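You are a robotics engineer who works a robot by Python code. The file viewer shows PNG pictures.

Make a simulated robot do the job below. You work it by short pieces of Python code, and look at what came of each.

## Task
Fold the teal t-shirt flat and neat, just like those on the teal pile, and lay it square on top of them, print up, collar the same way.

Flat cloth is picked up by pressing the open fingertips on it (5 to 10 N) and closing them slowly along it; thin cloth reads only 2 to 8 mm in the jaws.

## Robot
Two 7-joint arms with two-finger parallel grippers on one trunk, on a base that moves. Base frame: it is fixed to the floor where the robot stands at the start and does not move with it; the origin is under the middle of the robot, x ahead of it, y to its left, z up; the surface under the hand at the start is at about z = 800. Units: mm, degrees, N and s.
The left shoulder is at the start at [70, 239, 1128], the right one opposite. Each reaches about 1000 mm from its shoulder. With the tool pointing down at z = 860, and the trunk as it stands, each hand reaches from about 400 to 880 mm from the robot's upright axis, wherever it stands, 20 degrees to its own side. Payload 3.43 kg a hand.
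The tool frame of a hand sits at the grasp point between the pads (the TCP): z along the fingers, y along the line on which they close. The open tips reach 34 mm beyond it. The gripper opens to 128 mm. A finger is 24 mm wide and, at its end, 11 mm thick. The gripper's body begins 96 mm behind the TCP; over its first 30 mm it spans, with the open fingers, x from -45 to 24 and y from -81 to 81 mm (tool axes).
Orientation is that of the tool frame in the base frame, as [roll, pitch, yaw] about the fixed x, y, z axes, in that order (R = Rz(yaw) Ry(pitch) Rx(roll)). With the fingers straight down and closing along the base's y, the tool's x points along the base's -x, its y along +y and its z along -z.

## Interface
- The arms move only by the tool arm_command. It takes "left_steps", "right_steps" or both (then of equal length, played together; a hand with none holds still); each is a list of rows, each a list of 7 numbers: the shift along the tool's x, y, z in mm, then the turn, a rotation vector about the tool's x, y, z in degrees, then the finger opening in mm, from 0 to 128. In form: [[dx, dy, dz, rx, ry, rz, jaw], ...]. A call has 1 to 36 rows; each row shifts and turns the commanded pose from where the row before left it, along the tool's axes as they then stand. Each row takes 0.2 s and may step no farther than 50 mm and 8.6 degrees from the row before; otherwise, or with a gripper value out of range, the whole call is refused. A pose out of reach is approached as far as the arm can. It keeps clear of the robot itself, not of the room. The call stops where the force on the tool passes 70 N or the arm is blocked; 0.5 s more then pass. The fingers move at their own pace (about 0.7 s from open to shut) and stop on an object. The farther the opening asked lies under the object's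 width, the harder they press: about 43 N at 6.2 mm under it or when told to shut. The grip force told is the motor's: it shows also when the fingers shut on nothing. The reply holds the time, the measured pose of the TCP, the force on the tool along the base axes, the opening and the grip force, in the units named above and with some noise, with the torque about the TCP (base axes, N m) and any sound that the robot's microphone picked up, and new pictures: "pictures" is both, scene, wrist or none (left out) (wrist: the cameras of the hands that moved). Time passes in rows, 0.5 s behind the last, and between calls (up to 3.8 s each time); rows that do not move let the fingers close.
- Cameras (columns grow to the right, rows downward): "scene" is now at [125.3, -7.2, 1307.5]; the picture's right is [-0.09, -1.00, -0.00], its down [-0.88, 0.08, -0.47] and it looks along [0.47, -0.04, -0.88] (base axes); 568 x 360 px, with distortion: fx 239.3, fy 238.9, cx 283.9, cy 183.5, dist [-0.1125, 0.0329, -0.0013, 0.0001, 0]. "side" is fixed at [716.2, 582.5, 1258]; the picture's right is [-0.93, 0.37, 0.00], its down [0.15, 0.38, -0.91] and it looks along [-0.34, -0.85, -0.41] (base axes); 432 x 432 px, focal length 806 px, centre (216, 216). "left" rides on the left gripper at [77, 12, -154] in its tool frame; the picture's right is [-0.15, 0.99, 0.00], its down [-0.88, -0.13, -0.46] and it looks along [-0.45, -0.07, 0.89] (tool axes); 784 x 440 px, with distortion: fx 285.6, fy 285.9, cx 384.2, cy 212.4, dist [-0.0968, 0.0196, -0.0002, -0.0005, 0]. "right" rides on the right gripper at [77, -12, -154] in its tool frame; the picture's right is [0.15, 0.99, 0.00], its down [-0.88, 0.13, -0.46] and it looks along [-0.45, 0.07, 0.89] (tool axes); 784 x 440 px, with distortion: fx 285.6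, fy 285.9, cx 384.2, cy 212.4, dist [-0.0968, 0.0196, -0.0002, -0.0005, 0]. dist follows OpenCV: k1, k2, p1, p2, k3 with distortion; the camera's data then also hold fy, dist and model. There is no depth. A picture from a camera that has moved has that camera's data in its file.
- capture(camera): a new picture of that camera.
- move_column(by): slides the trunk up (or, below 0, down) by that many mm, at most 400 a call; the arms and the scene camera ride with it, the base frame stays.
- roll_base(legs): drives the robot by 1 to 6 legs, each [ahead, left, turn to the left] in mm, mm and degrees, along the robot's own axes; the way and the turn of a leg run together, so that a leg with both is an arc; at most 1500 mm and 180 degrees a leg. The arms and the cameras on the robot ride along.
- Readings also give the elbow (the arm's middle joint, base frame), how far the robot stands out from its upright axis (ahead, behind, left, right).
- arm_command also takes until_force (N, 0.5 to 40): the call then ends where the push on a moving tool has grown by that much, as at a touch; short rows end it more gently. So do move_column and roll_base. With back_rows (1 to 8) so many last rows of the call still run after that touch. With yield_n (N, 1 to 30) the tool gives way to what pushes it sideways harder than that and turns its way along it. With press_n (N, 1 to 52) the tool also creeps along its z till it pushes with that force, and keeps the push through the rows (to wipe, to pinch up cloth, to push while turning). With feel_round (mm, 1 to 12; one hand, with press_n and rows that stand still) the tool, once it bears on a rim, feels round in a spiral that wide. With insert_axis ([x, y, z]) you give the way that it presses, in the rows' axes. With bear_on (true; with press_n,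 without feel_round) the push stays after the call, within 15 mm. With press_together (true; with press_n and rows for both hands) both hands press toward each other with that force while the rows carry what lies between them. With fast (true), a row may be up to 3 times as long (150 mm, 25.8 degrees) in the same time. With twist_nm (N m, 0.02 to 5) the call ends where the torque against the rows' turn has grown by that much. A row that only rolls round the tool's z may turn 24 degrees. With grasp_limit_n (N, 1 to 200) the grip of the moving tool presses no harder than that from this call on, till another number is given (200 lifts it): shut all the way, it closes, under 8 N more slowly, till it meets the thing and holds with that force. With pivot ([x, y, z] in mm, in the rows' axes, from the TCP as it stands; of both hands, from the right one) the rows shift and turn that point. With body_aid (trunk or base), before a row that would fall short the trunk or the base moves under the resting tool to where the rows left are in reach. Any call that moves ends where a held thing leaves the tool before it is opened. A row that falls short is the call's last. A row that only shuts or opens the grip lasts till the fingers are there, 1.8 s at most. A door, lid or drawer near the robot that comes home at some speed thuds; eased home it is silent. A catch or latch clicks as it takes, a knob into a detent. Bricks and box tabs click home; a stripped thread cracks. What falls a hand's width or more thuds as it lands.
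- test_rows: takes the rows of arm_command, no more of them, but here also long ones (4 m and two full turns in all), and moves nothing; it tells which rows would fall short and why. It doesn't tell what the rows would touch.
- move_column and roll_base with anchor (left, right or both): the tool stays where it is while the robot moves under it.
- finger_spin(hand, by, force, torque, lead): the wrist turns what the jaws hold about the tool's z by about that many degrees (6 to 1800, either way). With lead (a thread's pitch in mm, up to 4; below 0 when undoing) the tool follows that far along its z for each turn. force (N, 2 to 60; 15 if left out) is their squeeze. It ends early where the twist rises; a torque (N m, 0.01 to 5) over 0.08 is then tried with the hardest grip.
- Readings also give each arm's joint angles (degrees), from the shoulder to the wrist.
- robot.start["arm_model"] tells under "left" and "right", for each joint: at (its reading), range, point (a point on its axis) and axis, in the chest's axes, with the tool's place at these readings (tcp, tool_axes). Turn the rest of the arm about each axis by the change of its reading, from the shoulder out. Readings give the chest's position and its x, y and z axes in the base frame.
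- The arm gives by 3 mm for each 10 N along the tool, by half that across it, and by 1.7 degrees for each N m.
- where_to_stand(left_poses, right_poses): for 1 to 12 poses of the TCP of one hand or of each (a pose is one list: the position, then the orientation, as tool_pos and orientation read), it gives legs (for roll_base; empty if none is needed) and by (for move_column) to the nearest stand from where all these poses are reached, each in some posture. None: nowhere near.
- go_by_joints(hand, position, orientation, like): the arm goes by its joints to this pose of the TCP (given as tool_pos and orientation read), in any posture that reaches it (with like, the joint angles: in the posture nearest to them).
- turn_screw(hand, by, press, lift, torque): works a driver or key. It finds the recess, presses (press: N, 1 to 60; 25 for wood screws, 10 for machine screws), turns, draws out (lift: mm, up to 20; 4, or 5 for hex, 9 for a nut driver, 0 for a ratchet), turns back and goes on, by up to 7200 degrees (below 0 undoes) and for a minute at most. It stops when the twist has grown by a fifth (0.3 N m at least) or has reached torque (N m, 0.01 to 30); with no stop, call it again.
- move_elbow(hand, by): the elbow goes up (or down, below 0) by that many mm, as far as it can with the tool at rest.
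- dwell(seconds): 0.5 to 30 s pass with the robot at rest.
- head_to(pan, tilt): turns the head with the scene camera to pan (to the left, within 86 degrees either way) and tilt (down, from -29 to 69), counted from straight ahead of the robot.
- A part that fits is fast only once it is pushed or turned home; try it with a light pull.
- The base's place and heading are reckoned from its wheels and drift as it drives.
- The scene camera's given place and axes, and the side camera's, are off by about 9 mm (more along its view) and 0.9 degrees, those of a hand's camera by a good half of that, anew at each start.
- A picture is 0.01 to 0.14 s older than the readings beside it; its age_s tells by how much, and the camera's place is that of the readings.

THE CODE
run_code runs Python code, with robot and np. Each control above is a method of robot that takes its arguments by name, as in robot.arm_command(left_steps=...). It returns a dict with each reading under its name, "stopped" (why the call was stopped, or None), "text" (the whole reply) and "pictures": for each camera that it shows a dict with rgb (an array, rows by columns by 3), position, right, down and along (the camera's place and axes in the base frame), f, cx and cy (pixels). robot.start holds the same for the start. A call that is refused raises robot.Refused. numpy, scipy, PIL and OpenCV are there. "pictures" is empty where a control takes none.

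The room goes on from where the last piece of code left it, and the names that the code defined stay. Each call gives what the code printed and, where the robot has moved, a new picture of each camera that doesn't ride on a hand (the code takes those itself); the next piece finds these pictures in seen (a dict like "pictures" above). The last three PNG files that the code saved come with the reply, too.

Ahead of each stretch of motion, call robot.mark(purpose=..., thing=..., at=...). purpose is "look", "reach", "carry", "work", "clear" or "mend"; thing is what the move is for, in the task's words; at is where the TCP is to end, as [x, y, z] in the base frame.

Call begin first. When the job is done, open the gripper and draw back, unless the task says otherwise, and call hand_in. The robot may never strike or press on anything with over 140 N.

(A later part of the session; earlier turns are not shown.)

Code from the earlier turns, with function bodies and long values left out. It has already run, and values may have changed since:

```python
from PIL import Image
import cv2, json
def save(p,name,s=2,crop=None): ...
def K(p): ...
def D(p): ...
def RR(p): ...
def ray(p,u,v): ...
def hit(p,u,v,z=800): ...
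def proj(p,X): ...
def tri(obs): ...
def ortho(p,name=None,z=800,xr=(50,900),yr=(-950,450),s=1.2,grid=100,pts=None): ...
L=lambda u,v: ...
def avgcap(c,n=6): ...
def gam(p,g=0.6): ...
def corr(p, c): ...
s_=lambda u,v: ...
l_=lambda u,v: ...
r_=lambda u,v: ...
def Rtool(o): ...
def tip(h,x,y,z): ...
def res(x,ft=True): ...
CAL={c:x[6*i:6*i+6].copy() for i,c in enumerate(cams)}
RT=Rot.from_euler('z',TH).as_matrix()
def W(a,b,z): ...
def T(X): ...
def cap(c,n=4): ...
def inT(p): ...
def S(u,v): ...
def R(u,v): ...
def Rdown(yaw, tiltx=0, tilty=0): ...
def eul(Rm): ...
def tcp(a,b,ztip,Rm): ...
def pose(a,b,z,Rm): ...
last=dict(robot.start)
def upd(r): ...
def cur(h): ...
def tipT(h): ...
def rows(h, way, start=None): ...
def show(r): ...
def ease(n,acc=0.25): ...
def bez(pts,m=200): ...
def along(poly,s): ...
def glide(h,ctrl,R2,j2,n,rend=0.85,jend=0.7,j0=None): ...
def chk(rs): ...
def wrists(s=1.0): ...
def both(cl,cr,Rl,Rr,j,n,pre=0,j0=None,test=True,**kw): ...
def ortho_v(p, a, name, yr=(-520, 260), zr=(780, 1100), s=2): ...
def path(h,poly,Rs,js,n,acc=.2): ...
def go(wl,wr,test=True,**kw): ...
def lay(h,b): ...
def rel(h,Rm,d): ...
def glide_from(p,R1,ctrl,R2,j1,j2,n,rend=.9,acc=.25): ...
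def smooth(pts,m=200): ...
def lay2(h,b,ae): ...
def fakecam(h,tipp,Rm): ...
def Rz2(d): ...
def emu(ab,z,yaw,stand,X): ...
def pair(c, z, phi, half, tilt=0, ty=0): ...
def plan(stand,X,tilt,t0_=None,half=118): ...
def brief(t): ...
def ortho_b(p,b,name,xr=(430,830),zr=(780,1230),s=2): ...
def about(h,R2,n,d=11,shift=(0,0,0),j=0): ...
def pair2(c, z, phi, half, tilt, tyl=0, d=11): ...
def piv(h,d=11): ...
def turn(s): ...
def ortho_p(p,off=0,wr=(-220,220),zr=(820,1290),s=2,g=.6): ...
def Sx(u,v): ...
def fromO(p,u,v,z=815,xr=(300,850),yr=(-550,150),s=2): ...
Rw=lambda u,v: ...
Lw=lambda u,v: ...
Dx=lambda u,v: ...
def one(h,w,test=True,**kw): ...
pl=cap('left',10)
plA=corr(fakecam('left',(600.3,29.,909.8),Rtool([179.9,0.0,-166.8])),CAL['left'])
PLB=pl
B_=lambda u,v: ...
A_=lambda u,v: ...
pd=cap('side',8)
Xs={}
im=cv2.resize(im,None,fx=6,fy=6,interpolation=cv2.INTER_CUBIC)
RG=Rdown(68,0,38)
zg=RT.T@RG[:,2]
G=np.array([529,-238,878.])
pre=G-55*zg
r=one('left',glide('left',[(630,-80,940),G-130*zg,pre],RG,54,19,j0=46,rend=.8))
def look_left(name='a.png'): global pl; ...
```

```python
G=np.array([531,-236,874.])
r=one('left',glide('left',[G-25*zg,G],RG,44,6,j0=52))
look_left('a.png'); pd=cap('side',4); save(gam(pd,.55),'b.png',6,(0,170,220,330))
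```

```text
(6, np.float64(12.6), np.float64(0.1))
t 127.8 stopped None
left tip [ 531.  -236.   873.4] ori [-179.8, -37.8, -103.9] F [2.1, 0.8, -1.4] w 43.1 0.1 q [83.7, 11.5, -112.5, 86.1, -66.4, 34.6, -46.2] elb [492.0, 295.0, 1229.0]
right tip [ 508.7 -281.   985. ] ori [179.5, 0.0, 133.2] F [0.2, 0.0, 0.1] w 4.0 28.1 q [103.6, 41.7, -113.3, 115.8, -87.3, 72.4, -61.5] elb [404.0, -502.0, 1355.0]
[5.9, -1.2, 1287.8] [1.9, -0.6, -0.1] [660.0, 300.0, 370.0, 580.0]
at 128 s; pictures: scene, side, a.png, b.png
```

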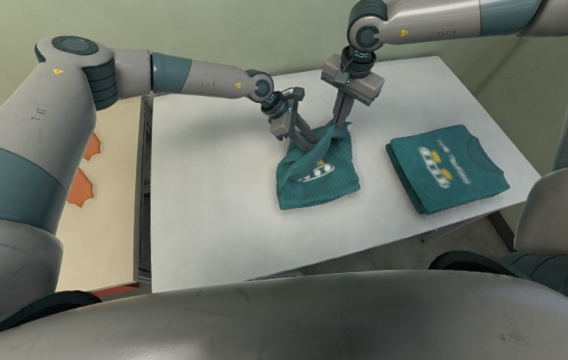

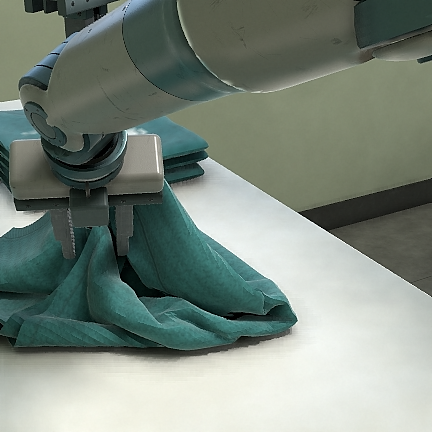

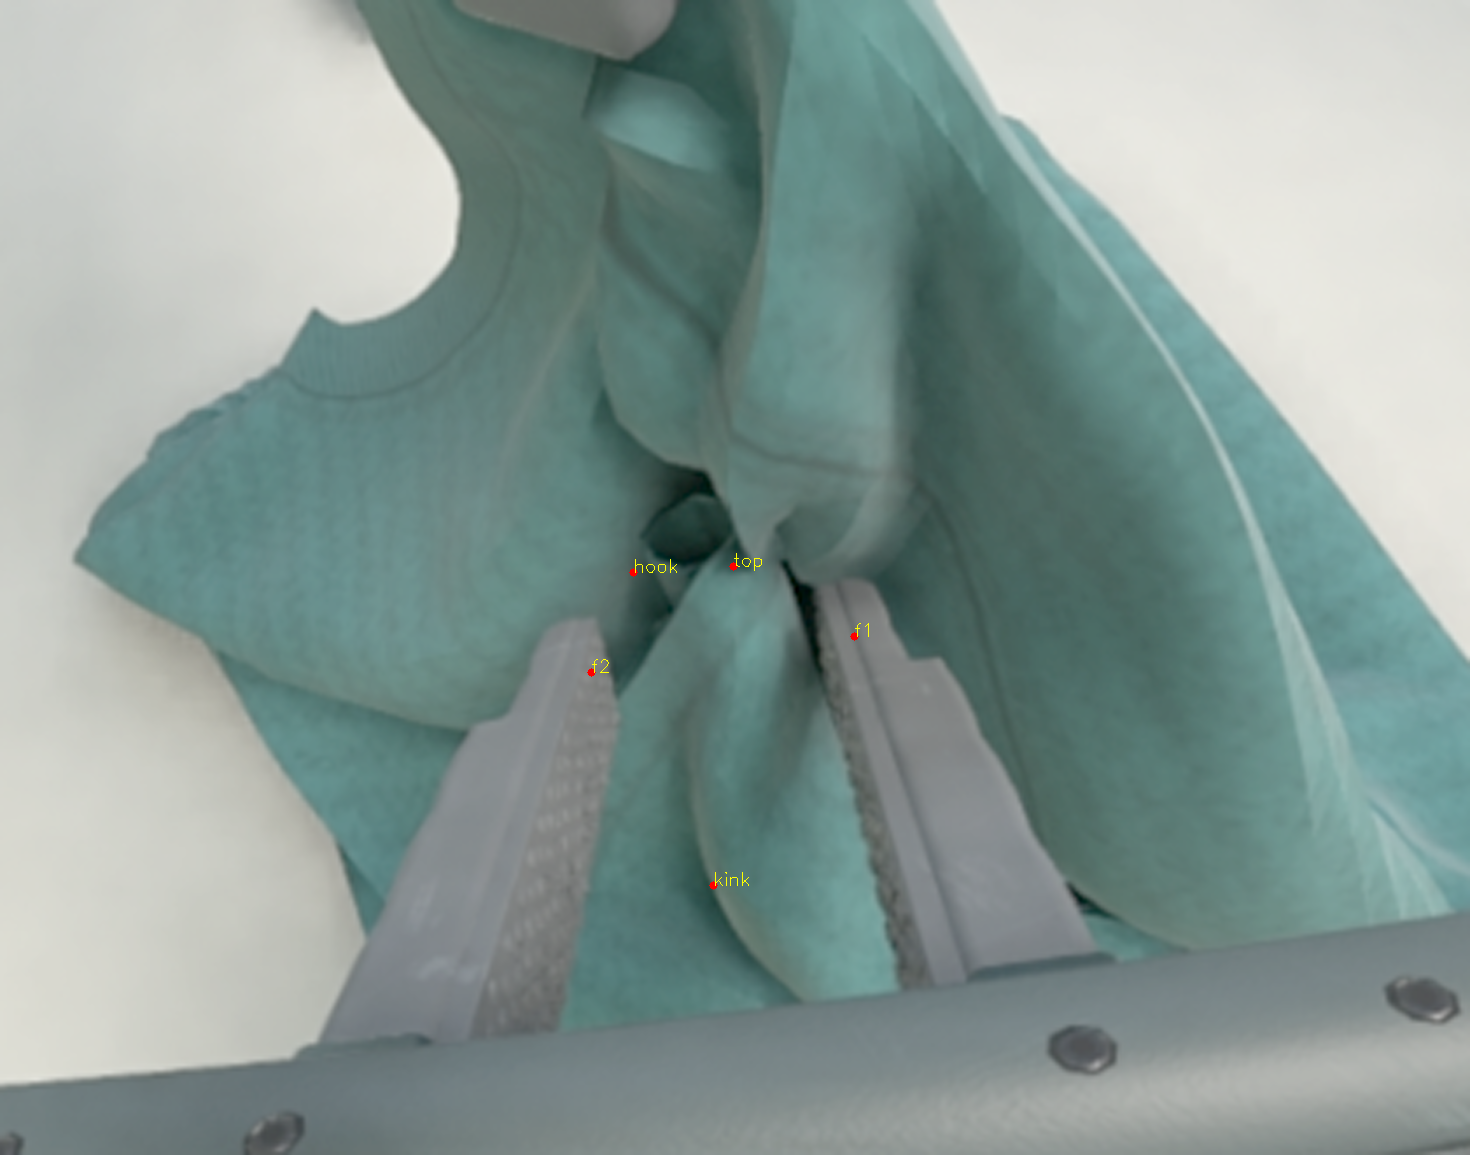

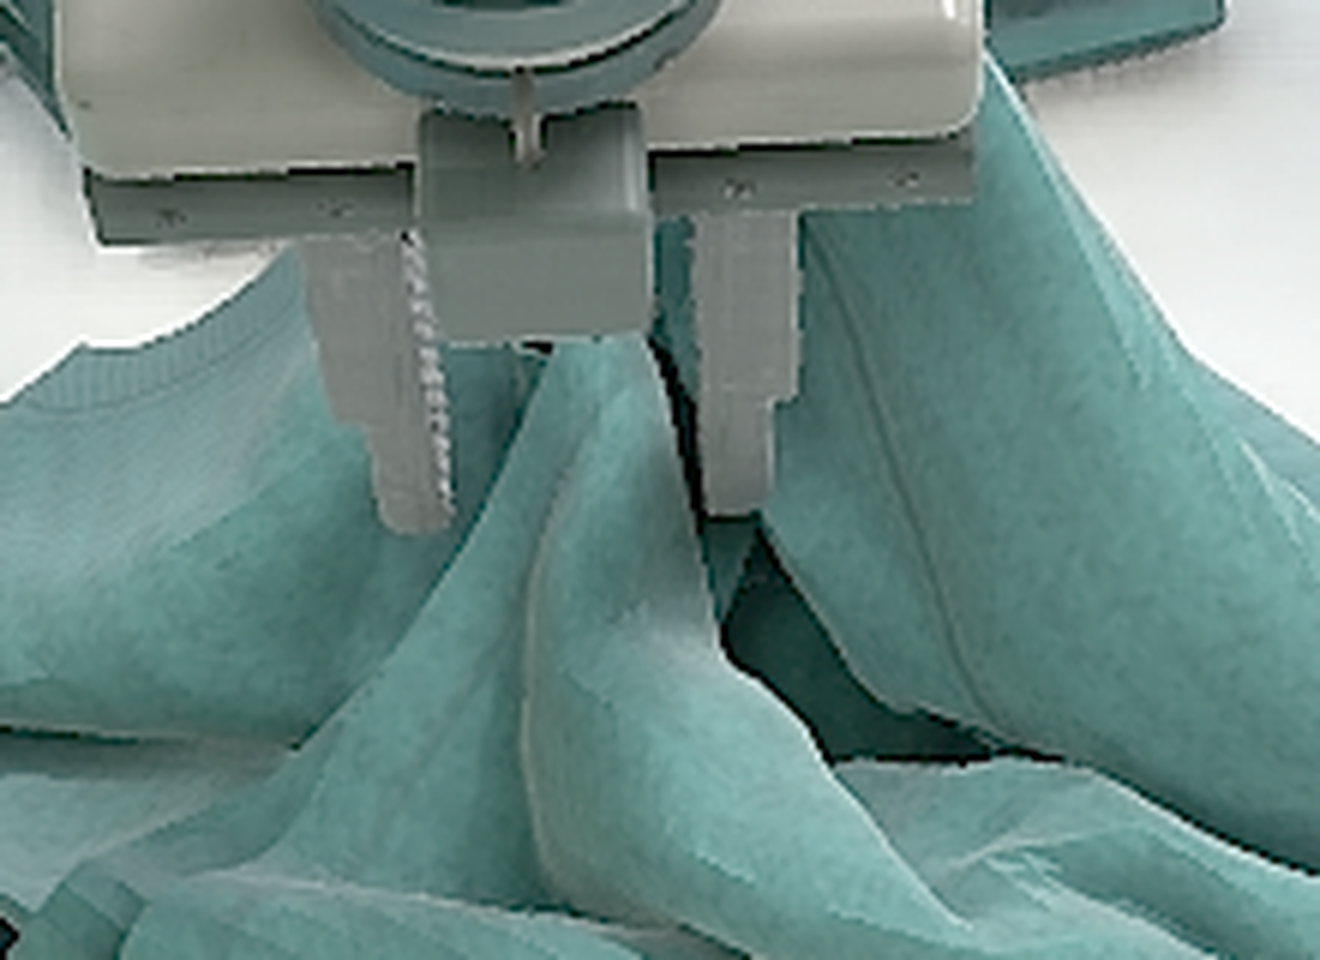

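```python
r=upd(robot.arm_command(left_steps=[[0,0,0,0,0,0,j] for j in (30,16,0)])); show(r)
robot.mark(purpose='mend',thing='teal t-shirt, draw the hem away from the shoulder',at=tcp(550,-150,915,Rdown(75,0,25)).tolist())
r=one('left',glide('left',[(540,-205,890),(550,-150,915)],Rdown(75,0,25),0,8,j0=0,rend=1))
pl,pr=wrists(); ps=cap('scene',6); save(gam(ps,.55),'a.png',8,(230,80,400,220)); pd=cap('side',4); save(gam(pd,.6),'b.png',3)
```

```text
t 129.2 stopped None
left tip [ 530.7 -235.4  873.1] ori [180.0, -37.7, -103.8] F [2.4, 0.1, -1.3] w 3.7 43.1 q [83.7, 11.5, -112.4, 86.0, -66.3, 34.8, -46.3] elb [492.0, 295.0, 1229.0]
right tip [ 508.7 -281.1  985. ] ori [179.5, -0.1, 133.2] F [0.3, 0.1, 0.6] w 4.0 28.1 q [103.6, 41.7, -113.3, 115.8, -87.3, 72.4, -61.5] elb [404.0, -502.0, 1355.0]
[5.9, -1.3, 1287.8] [1.9, -0.6, -0.1] [660.0, 300.0, 370.0, 580.0]
(8, np.float64(15.7), np.float64(2.4))
t 131.3 stopped None
left tip [ 550.9 -149.5  915. ] ori [179.8, -25.2, -97.1] F [1.6, 0.2, -1.3] w 3.7 42.7 q [98.6, 15.0, -122.5, 97.8, -72.0, 35.7, -27.1] elb [489.0, 324.0, 1333.0]
right tip [ 508.6 -280.6  984.8] ori [179.5, 0.0, 133.2] F [0.1, -0.3, 0.5] w 4.0 28.8 q [103.6, 41.6, -113.3, 115.8, -87.3, 72.5, -61.5] elb [404.0, -502.0, 1355.0]
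[5.9, -1.1, 1286.9] [1.9, -0.6, -0.1] [640.0, 300.0, 400.0, 580.0]
at 132 s; pictures: scene, side, w.png, a.png, b.png
```

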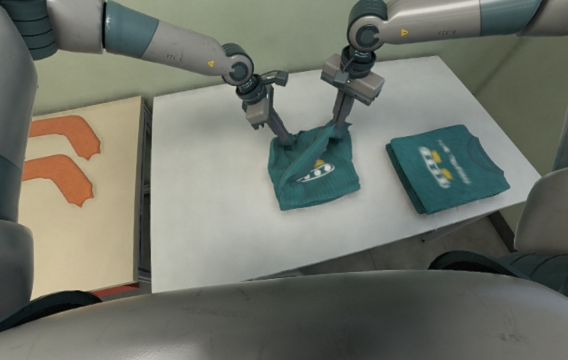

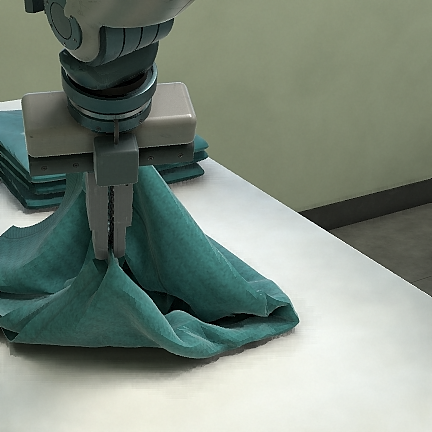

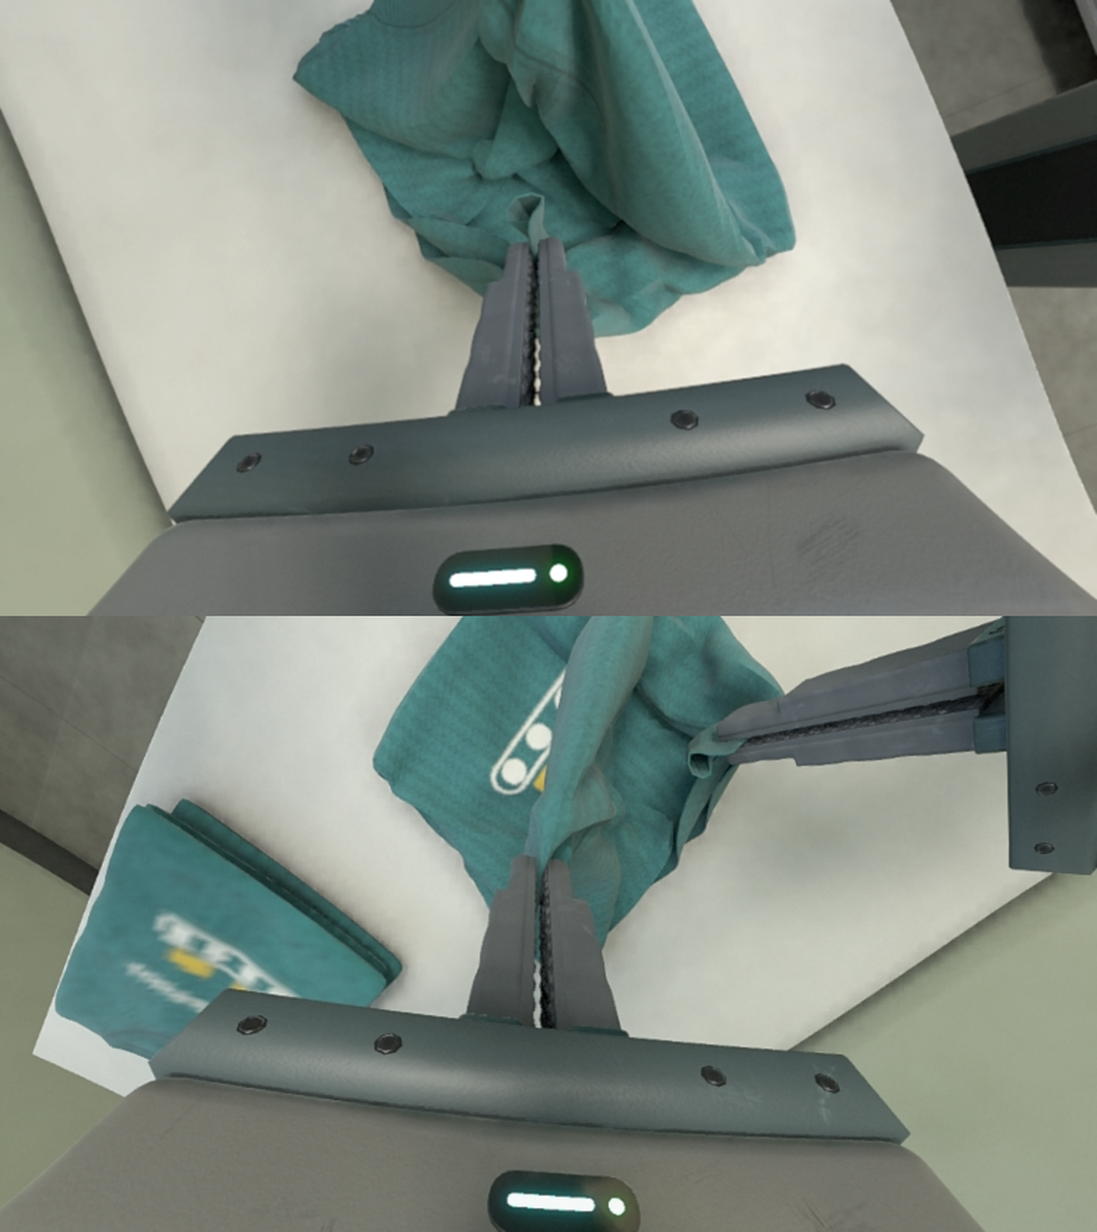

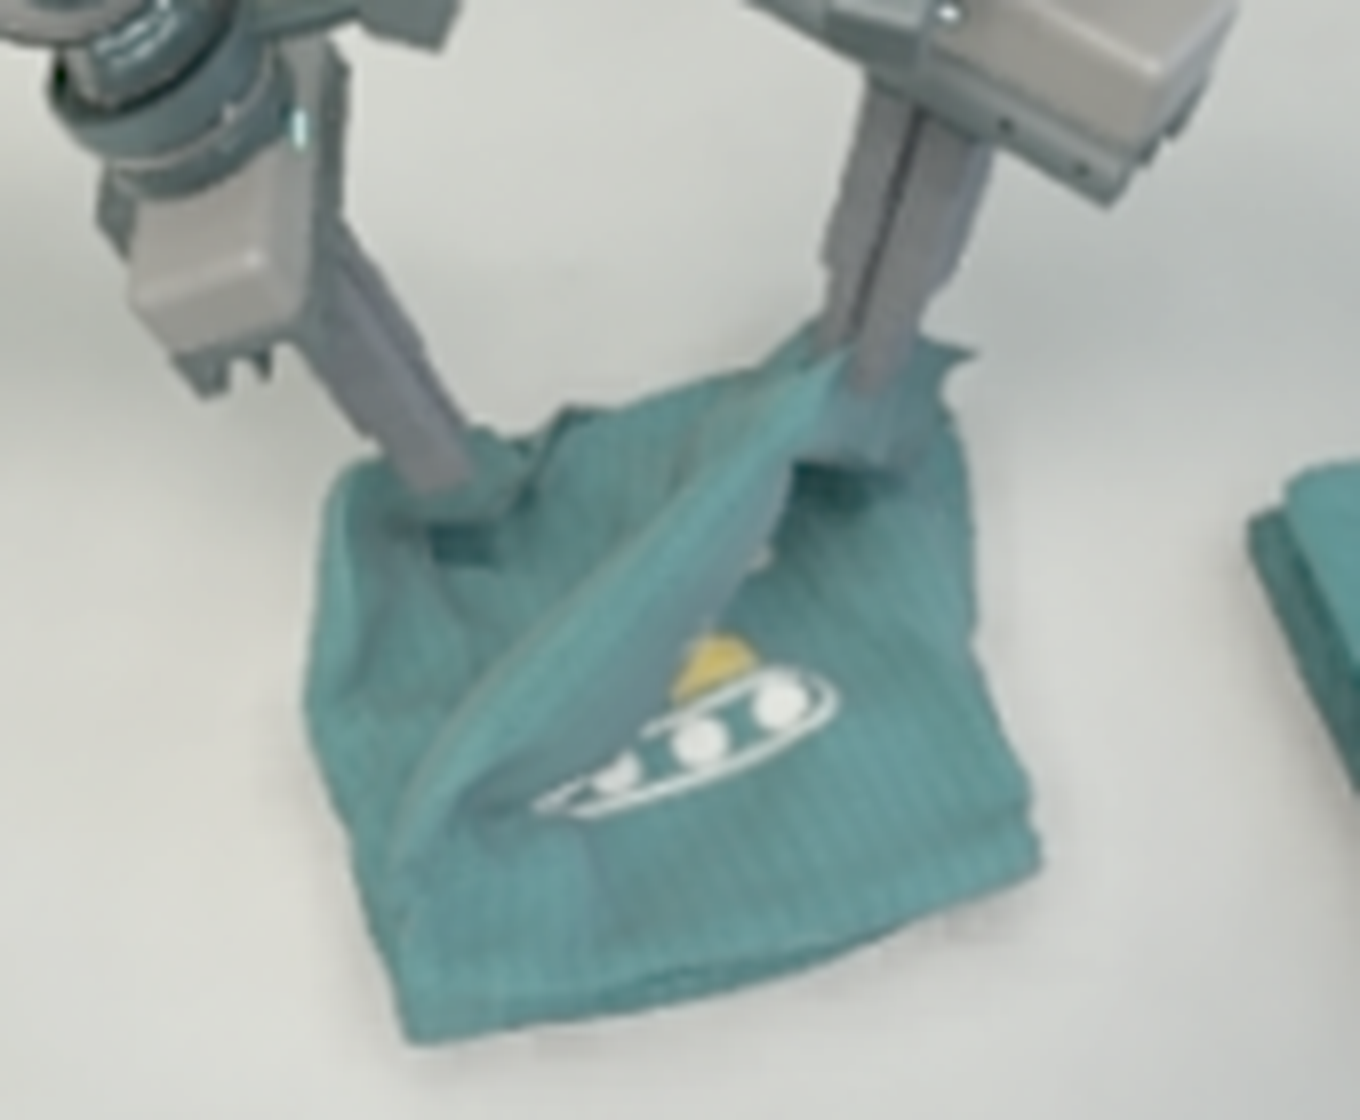

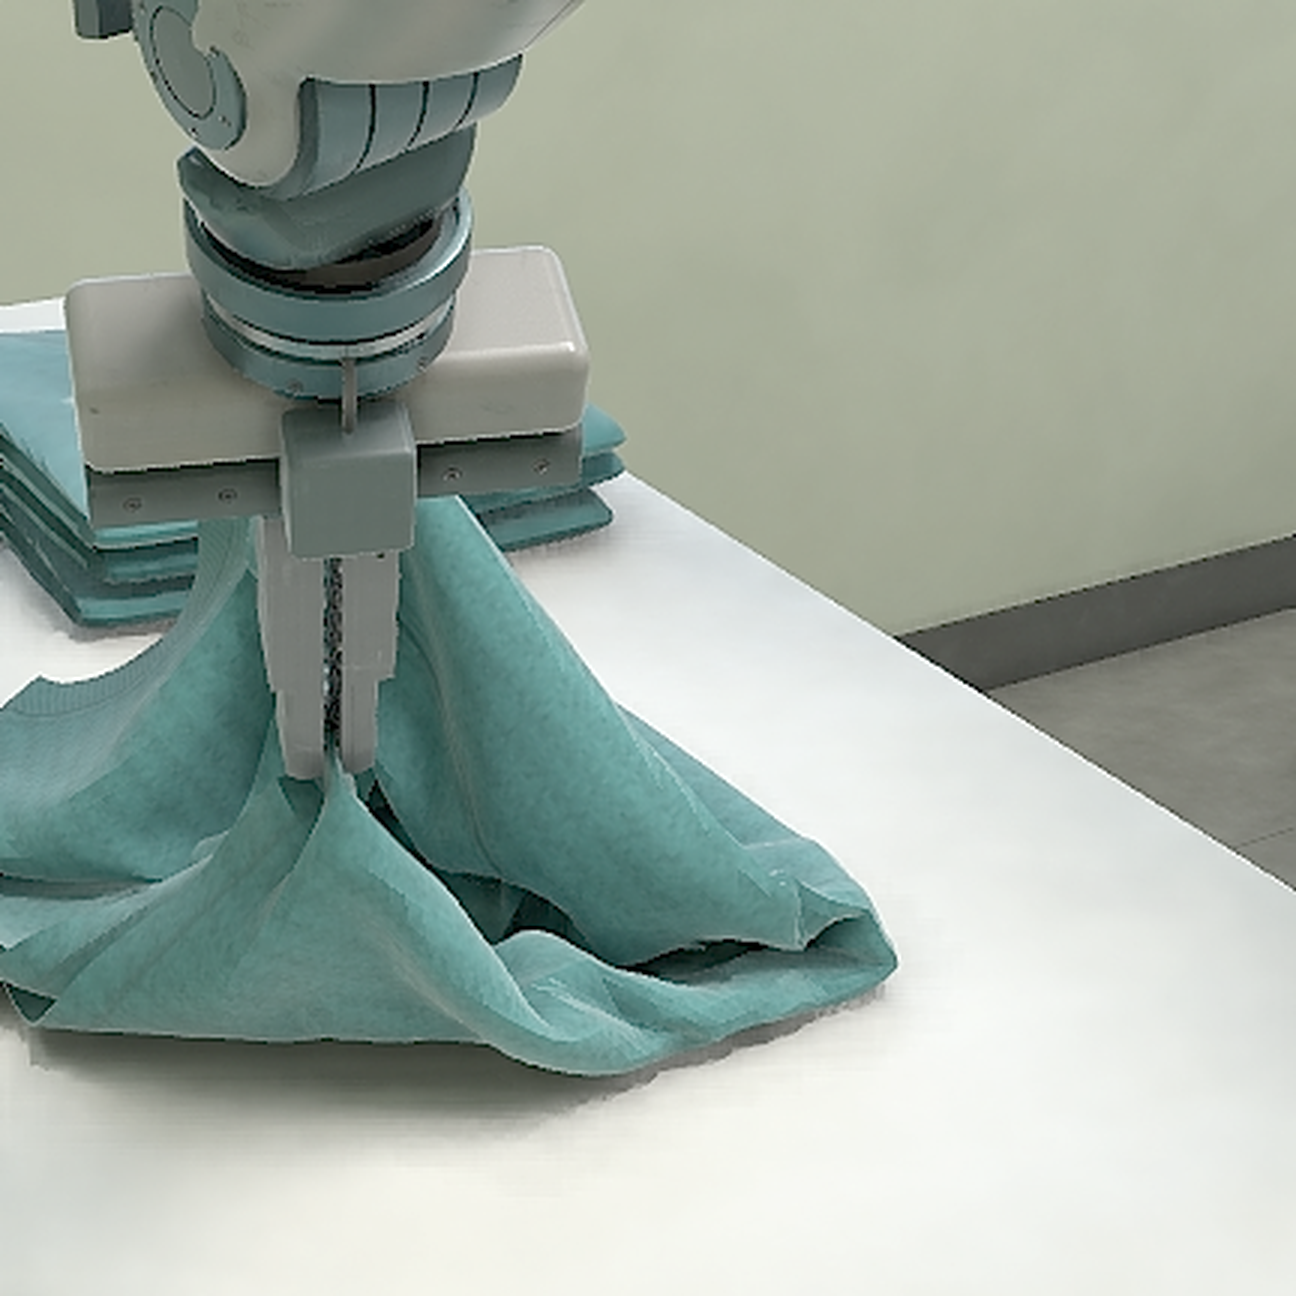

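```python
def spreadplan(yawl,n=36):
    s=ease(n,.2); L_=along(bez([tipT('left'),(540,-20,980),(520,150,1100),(490,185,1330)]),s); R_=along(bez([tipT('right'),(505,-300,1040),(495,-360,1150),(490,-385,1330)]),s)
    wl=[(q_,Rdown(75+(yawl-75)*min(1,si/.9),0,25*(1-min(1,si/.5))),0) for q_,si in zip(L_,s)]
    wr=[(q_,Rdown(-55-35*min(1,si/.6)),0) for q_,si in zip(R_,s)]
    return wl,wr
for y_ in (270,255,240,225):
    wl,wr=spreadplan(y_); t=robot.test_rows(left_steps=rows('left',wl),right_steps=rows('right',wr))['text']; print(y_,chk(rows('left',wl)),t)
    if 'short' not in t: break
robot.mark(purpose='mend',thing='teal t-shirt, lift by one side fold so it falls open',at=tcp(490,185,1330,Rdown(y_)).tolist())
YL=y_
r=go(wl,wr)
if r:
    pl,pr=wrists(); ps=cap('scene',6); save(gam(ps,.6),'a.png',3); 
```

```text
270 (36, np.float64(19.4), np.float64(7.7)) every row is in reach
(36, np.float64(19.4), np.float64(7.7)) (36, np.float64(12.6), np.float64(2.0))
t 139.8 stopped None
left tip [ 486.4  185.7 1329. ] ori [179.8, 0.2, 98.5] F [-0.5, -0.3, -0.9] w 3.4 43.2 q [151.7, 44.2, -121.0, 111.3, -46.5, 91.5, 154.2] elb [240.0, 518.0, 1567.0]
right tip [ 490.9 -384.2 1329.9] ori [-179.7, -0.1, 98.3] F [0.0, 0.5, -0.6] w 4.0 27.9 q [133.6, 47.2, -104.7, 95.4, -59.0, 105.1, -49.7] elb [303.0, -532.0, 1498.0]
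[4.5, -0.3, 1287.2] [1.9, -0.6, -0.1] [610.0, 300.0, 600.0, 610.0]
at 140 s; pictures: scene, side, w.png, a.png
```

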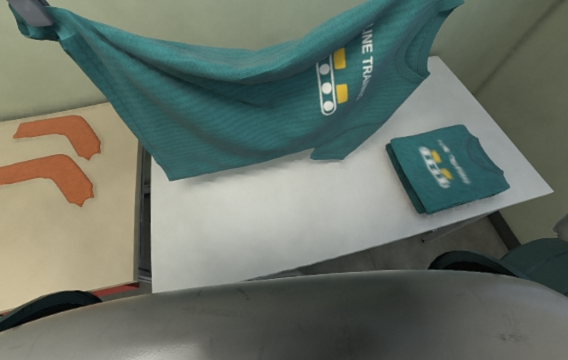

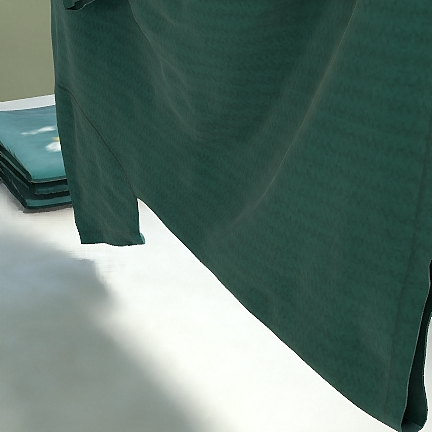

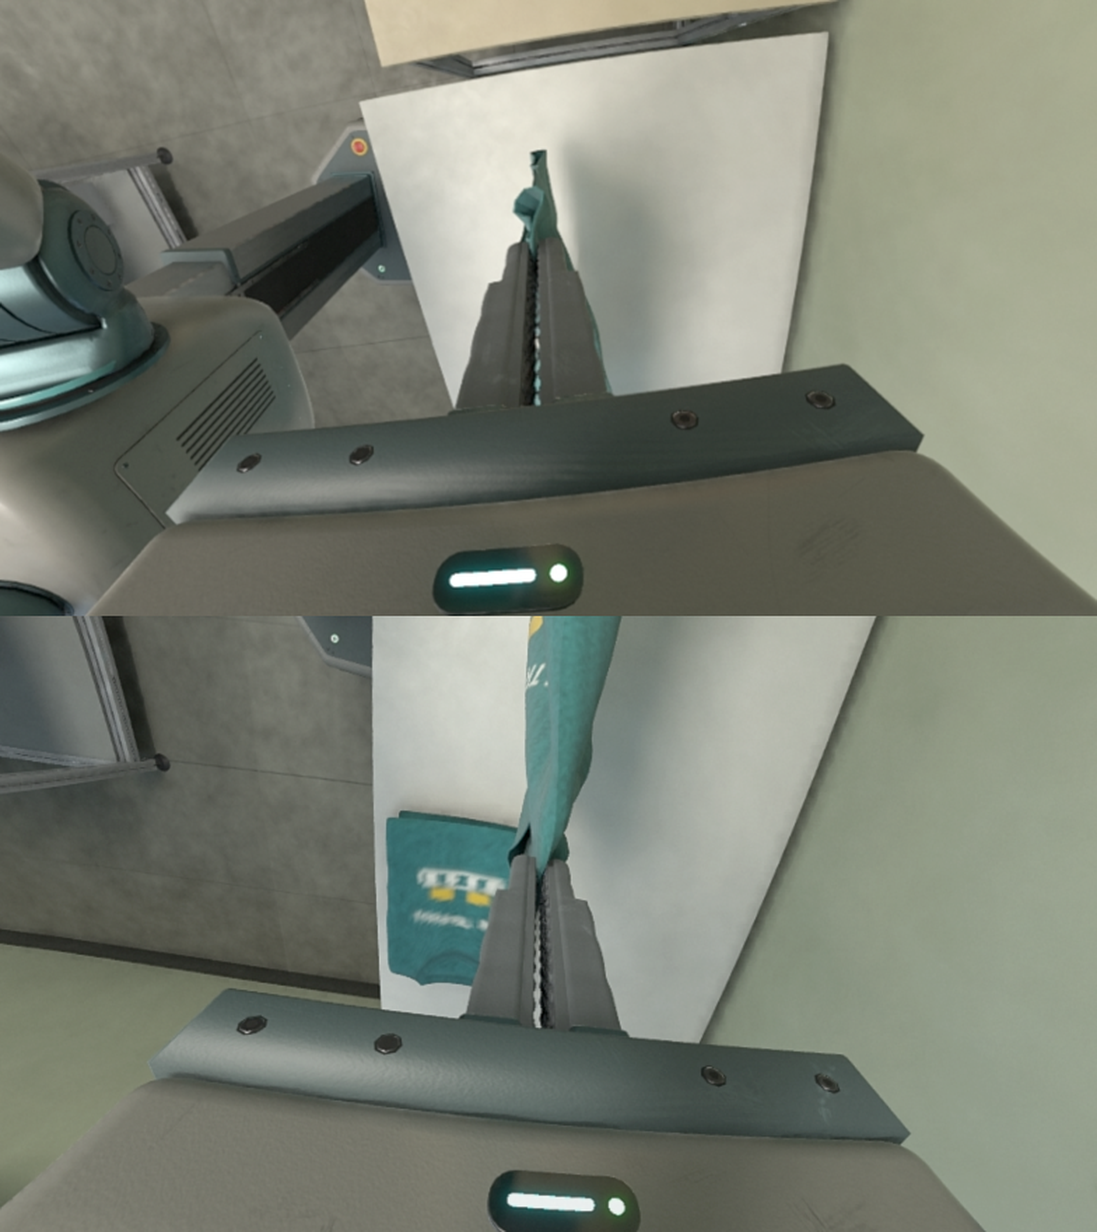

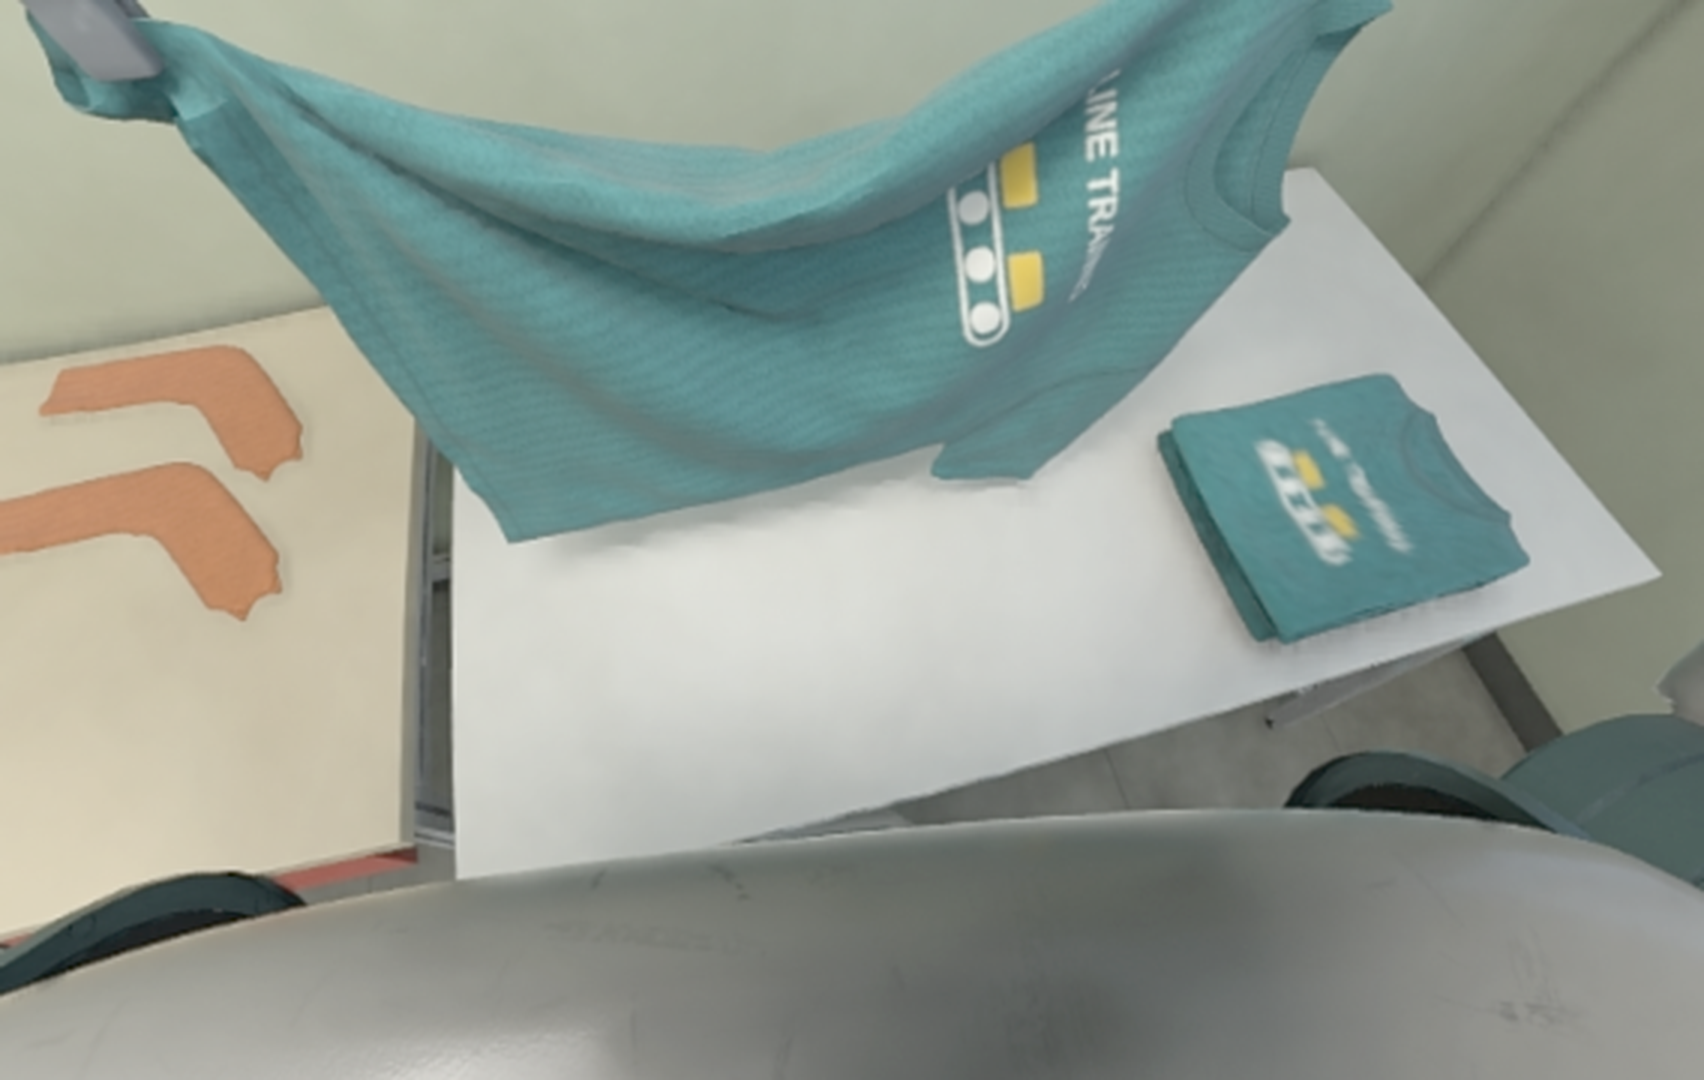

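```python
print(tipT('left'),tipT('right'))
p=cap('scene',3); save(p,'s.png',2)
q=cap('side',3); save(q,'d.png',2)
```

```text
[ 486.4  185.7 1329. ] [ 490.9 -384.2 1329.9]
at 140 s; pictures: s.png, d.png
```

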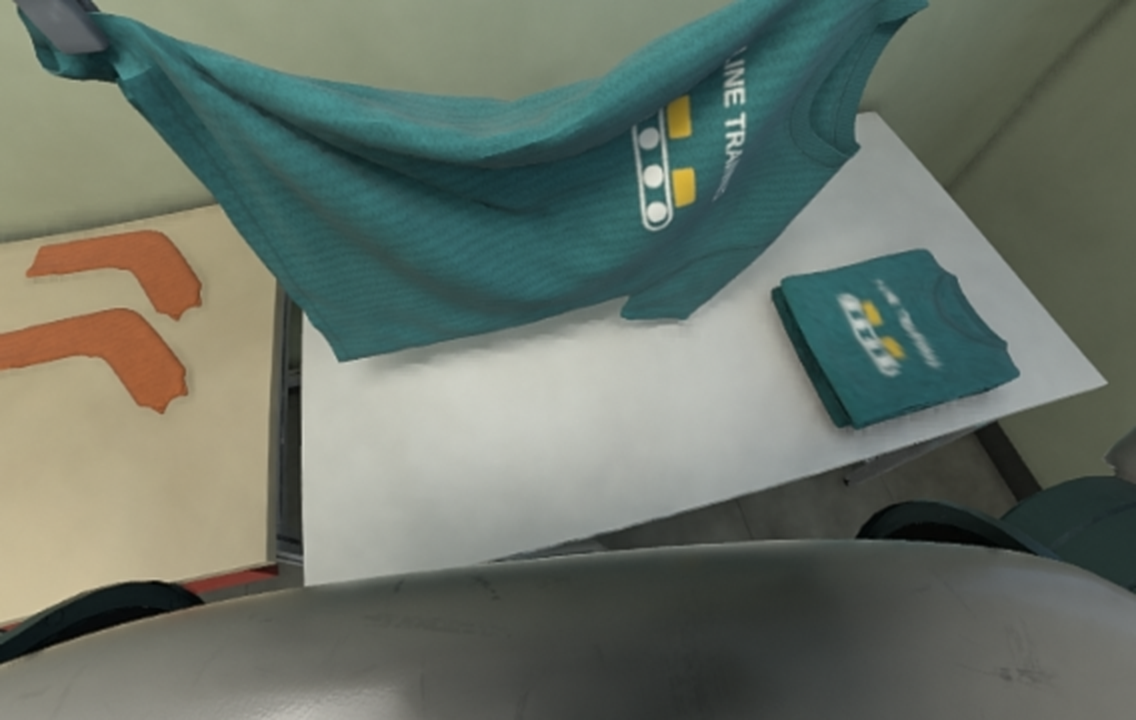

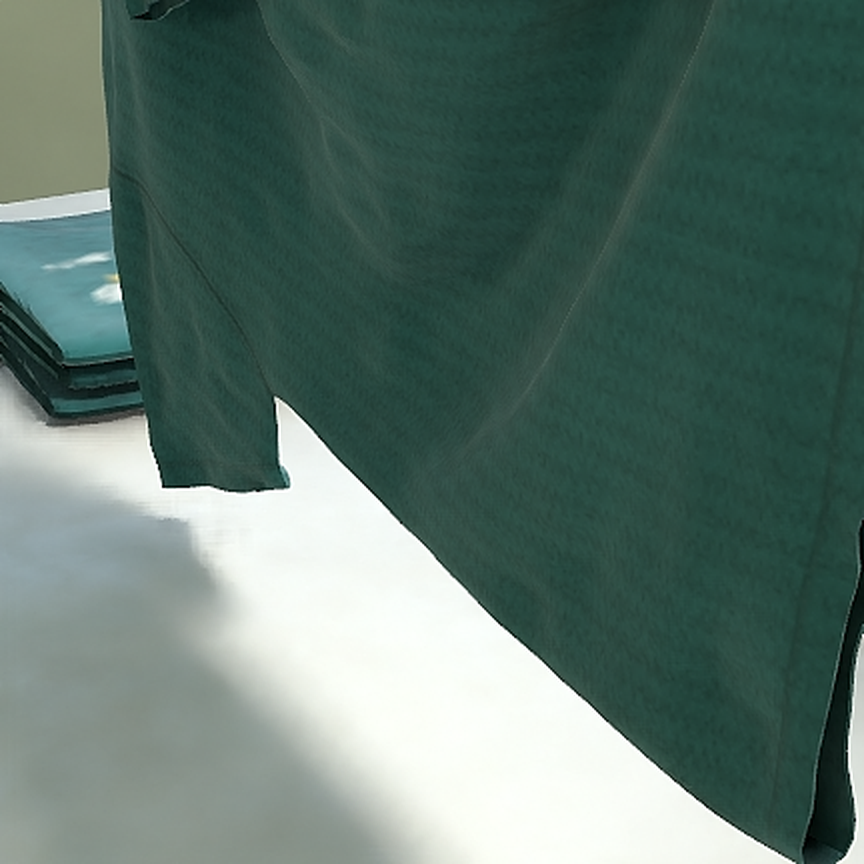

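```python
pl,pr=wrists()
ortho_v(p,489,'v.png',yr=(-520,300),zr=(780,1400),s=1.3)
print('hem corner',T(tri([(p,341/2,360/2),(q,815/2,858/2)])[0]) if isinstance(tri([(p,341/2,360/2),(q,815/2,858/2)]),tuple) else tri([(p,341/2,360/2),(q,815/2,858/2)]))
show(last)
```

```text
hem corner [487.2 186.  920. ]
t 139.8 stopped None
left tip [ 486.4  185.7 1329. ] ori [179.8, 0.2, 98.5] F [-0.5, -0.3, -0.9] w 3.4 43.2 q [151.7, 44.2, -121.0, 111.3, -46.5, 91.5, 154.2] elb [240.0, 518.0, 1567.0]
right tip [ 490.9 -384.2 1329.9] ori [-179.7, -0.1, 98.3] F [0.0, 0.5, -0.6] w 4.0 27.9 q [133.6, 47.2, -104.7, 95.4, -59.0, 105.1, -49.7] elb [303.0, -532.0, 1498.0]
[4.5, -0.3, 1287.2] [1.9, -0.6, -0.1] [610.0, 300.0, 600.0, 610.0]
at 140 s; pictures: w.png, v.png
```

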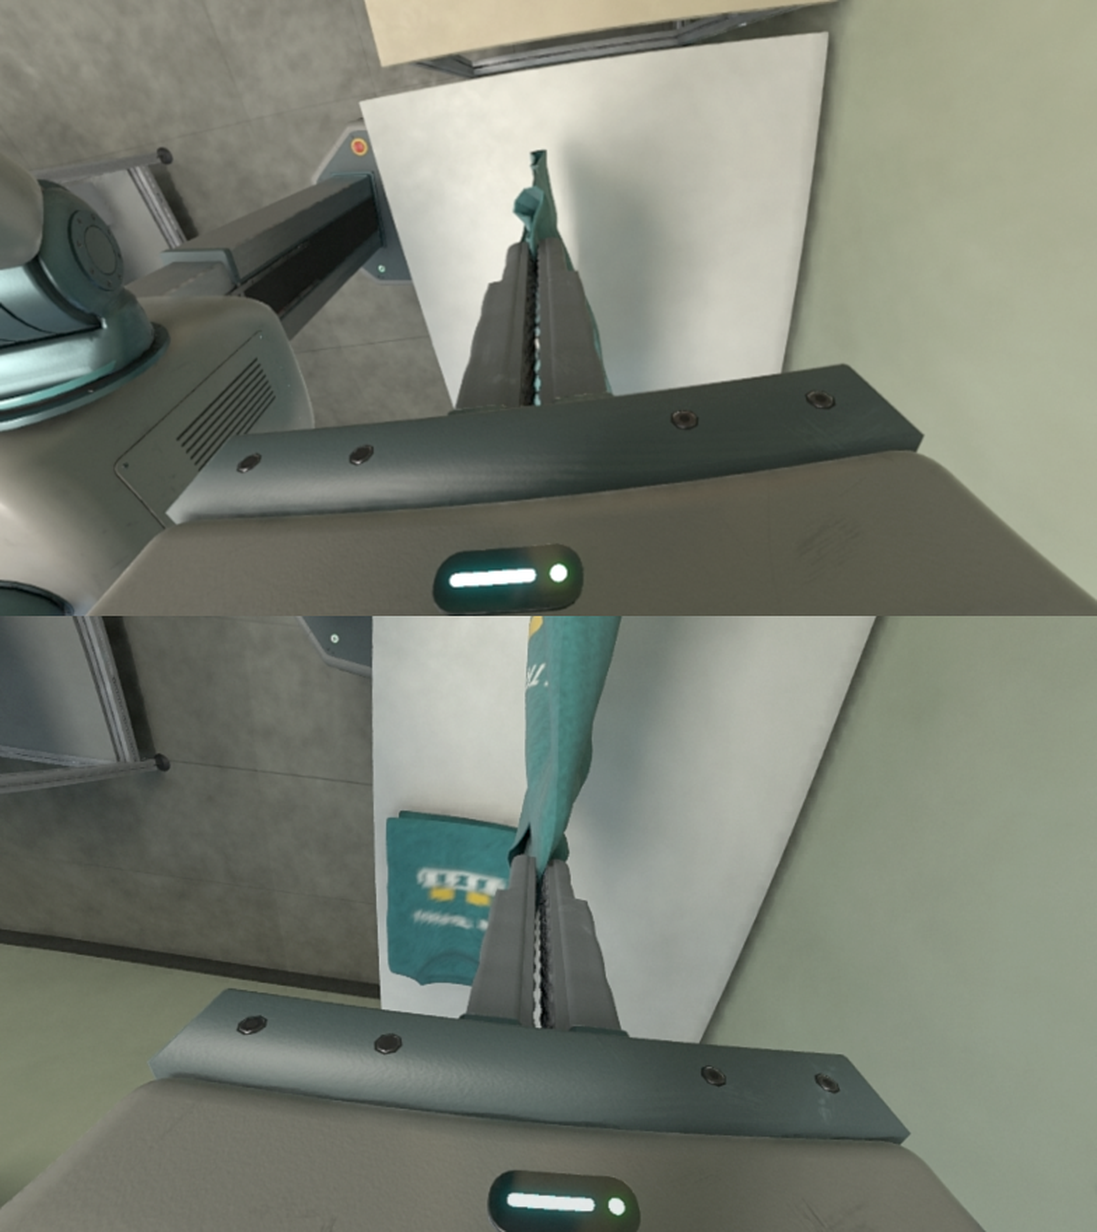

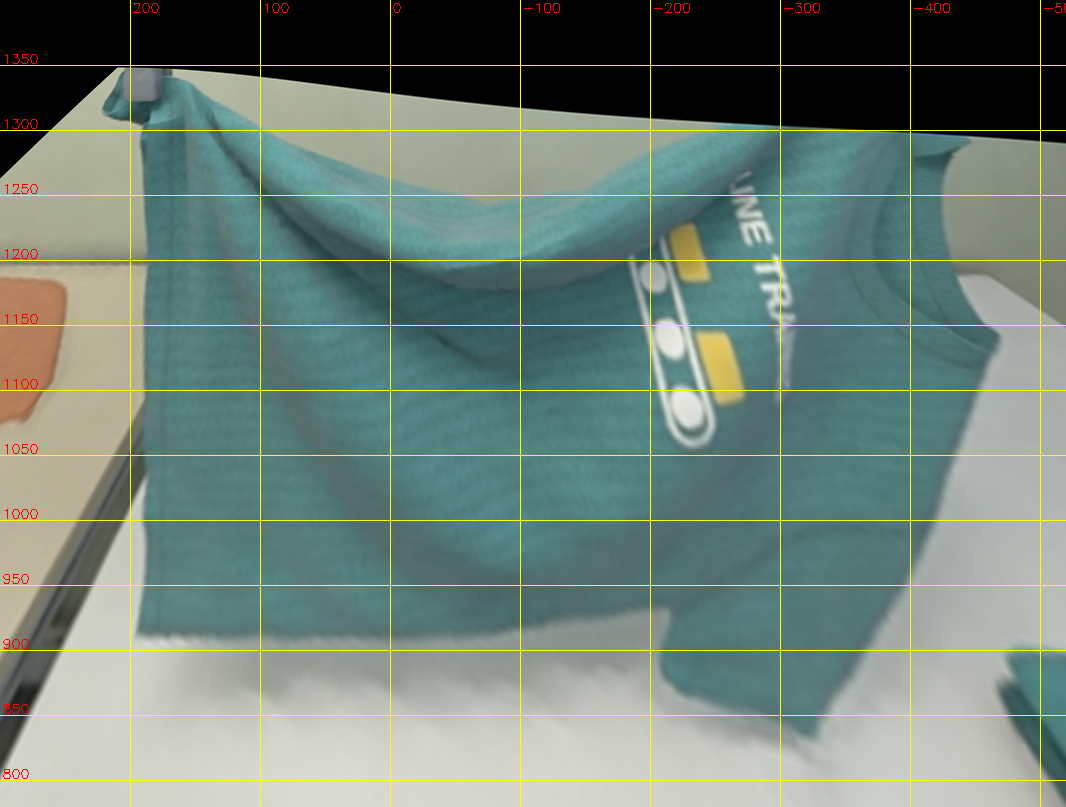

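```python
def tst(h,ctrl,Rs,n=24):
    w=path(h,np.array([tipT(h)]+ctrl,float),Rs,0,n)
    t=robot.test_rows(**{h+'_steps':rows(h,w)})['text']; return t[:400]
for a0 in (290,320,350):
    print('L',a0,tst('left',[(a0,215,1315)],[Rdown(270)],10))
    print('R',a0,tst('right',[(a0,-393,1315)],[Rdown(-90)],10))
for ae,tl in ((800,0),(830,15),(860,20)):
    print('L',ae,tst('left',[(340,215,1315),(ae,220,811)],[Rdown(270),Rdown(270),Rdown(270,-tl)],34))
    print('R',ae,tst('right',[(320,-393,1315),(ae,-395,811)],[Rdown(-90),Rdown(-90),Rdown(-90,-tl)],34))
print(RT.T@Rdown(270,-15)[:,2])
```

```text
L 290 every row is in reach
R 290 every row is in reach
L 320 every row is in reach
R 320 every row is in reach
L 350 every row is in reach
R 350 every row is in reach
L 800 every row is in reach
R 800 right hand would fall short: row 30, 31, 32, 33 (row 30: the arm is stretched; short by 12.0 mm and 0.0 degrees; no clear posture reaches the last pose from here; it does with the base 100.0 mm ahead and 0.0 to the left; it does with the tool turned by [4.0, -30.0, 0.0] degrees about the base axes; with body_aid the robot looks for a place from which the rows are in reach)
L 830 every row is in reach
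R 830 every row is in reach
L 860 every row is in reach
R 860 right hand would fall short: row 32, 33 (row 32: the arm is stretched; short by 11.0 mm and 1.0 degrees; the last pose is in reach with the trunk moved by -50.0 mm; with body_aid the robot looks for a place from which the rows are in reach)
[ 0.3 -0.  -1. ]
at 140 s; pictures: scene, side
```

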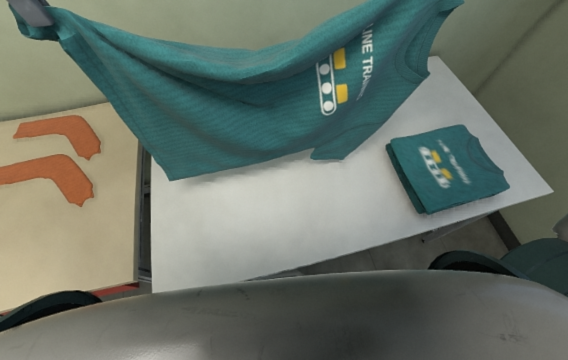

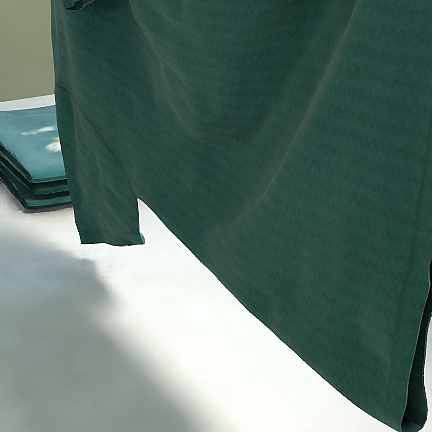

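```python
robot.mark(purpose='mend',thing='teal t-shirt',at=[float(v) for v in tcp(300,-393,1325,Rdown(-90))])
r=both([(330,212,1325)],[(300,-393,1325)],Rdown(270),Rdown(-90),0,10,j0=0)
p=cap('scene',3); save(p,'s.png',2)
q=cap('side',3); save(q,'d.png',2)
pl,pr=wrists()
```

```text
(10, np.float64(21.1), np.float64(0.1)) (10, np.float64(25.5), np.float64(0.1))
t 142.7 stopped None
left tip [ 329.2  211.7 1324.9] ori [180.0, 0.1, 98.4] F [0.7, -0.8, -0.3] w 3.4 42.8 q [162.4, 53.8, -113.0, 132.0, -35.5, 93.4, 169.4] elb [166.0, 568.0, 1548.0]
right tip [ 298.6 -392.7 1324.6] ori [179.7, 0.0, 98.0] F [0.0, 0.8, -0.5] w 4.0 28.9 q [146.2, 64.9, -100.2, 123.5, -46.8, 109.8, -33.7] elb [192.0, -614.0, 1460.0]
[2.7, -0.5, 1287.6] [1.9, -0.6, -0.1] [420.0, 300.0, 640.0, 690.0]
at 143 s; pictures: scene, side, s.png, d.png, w.png
```

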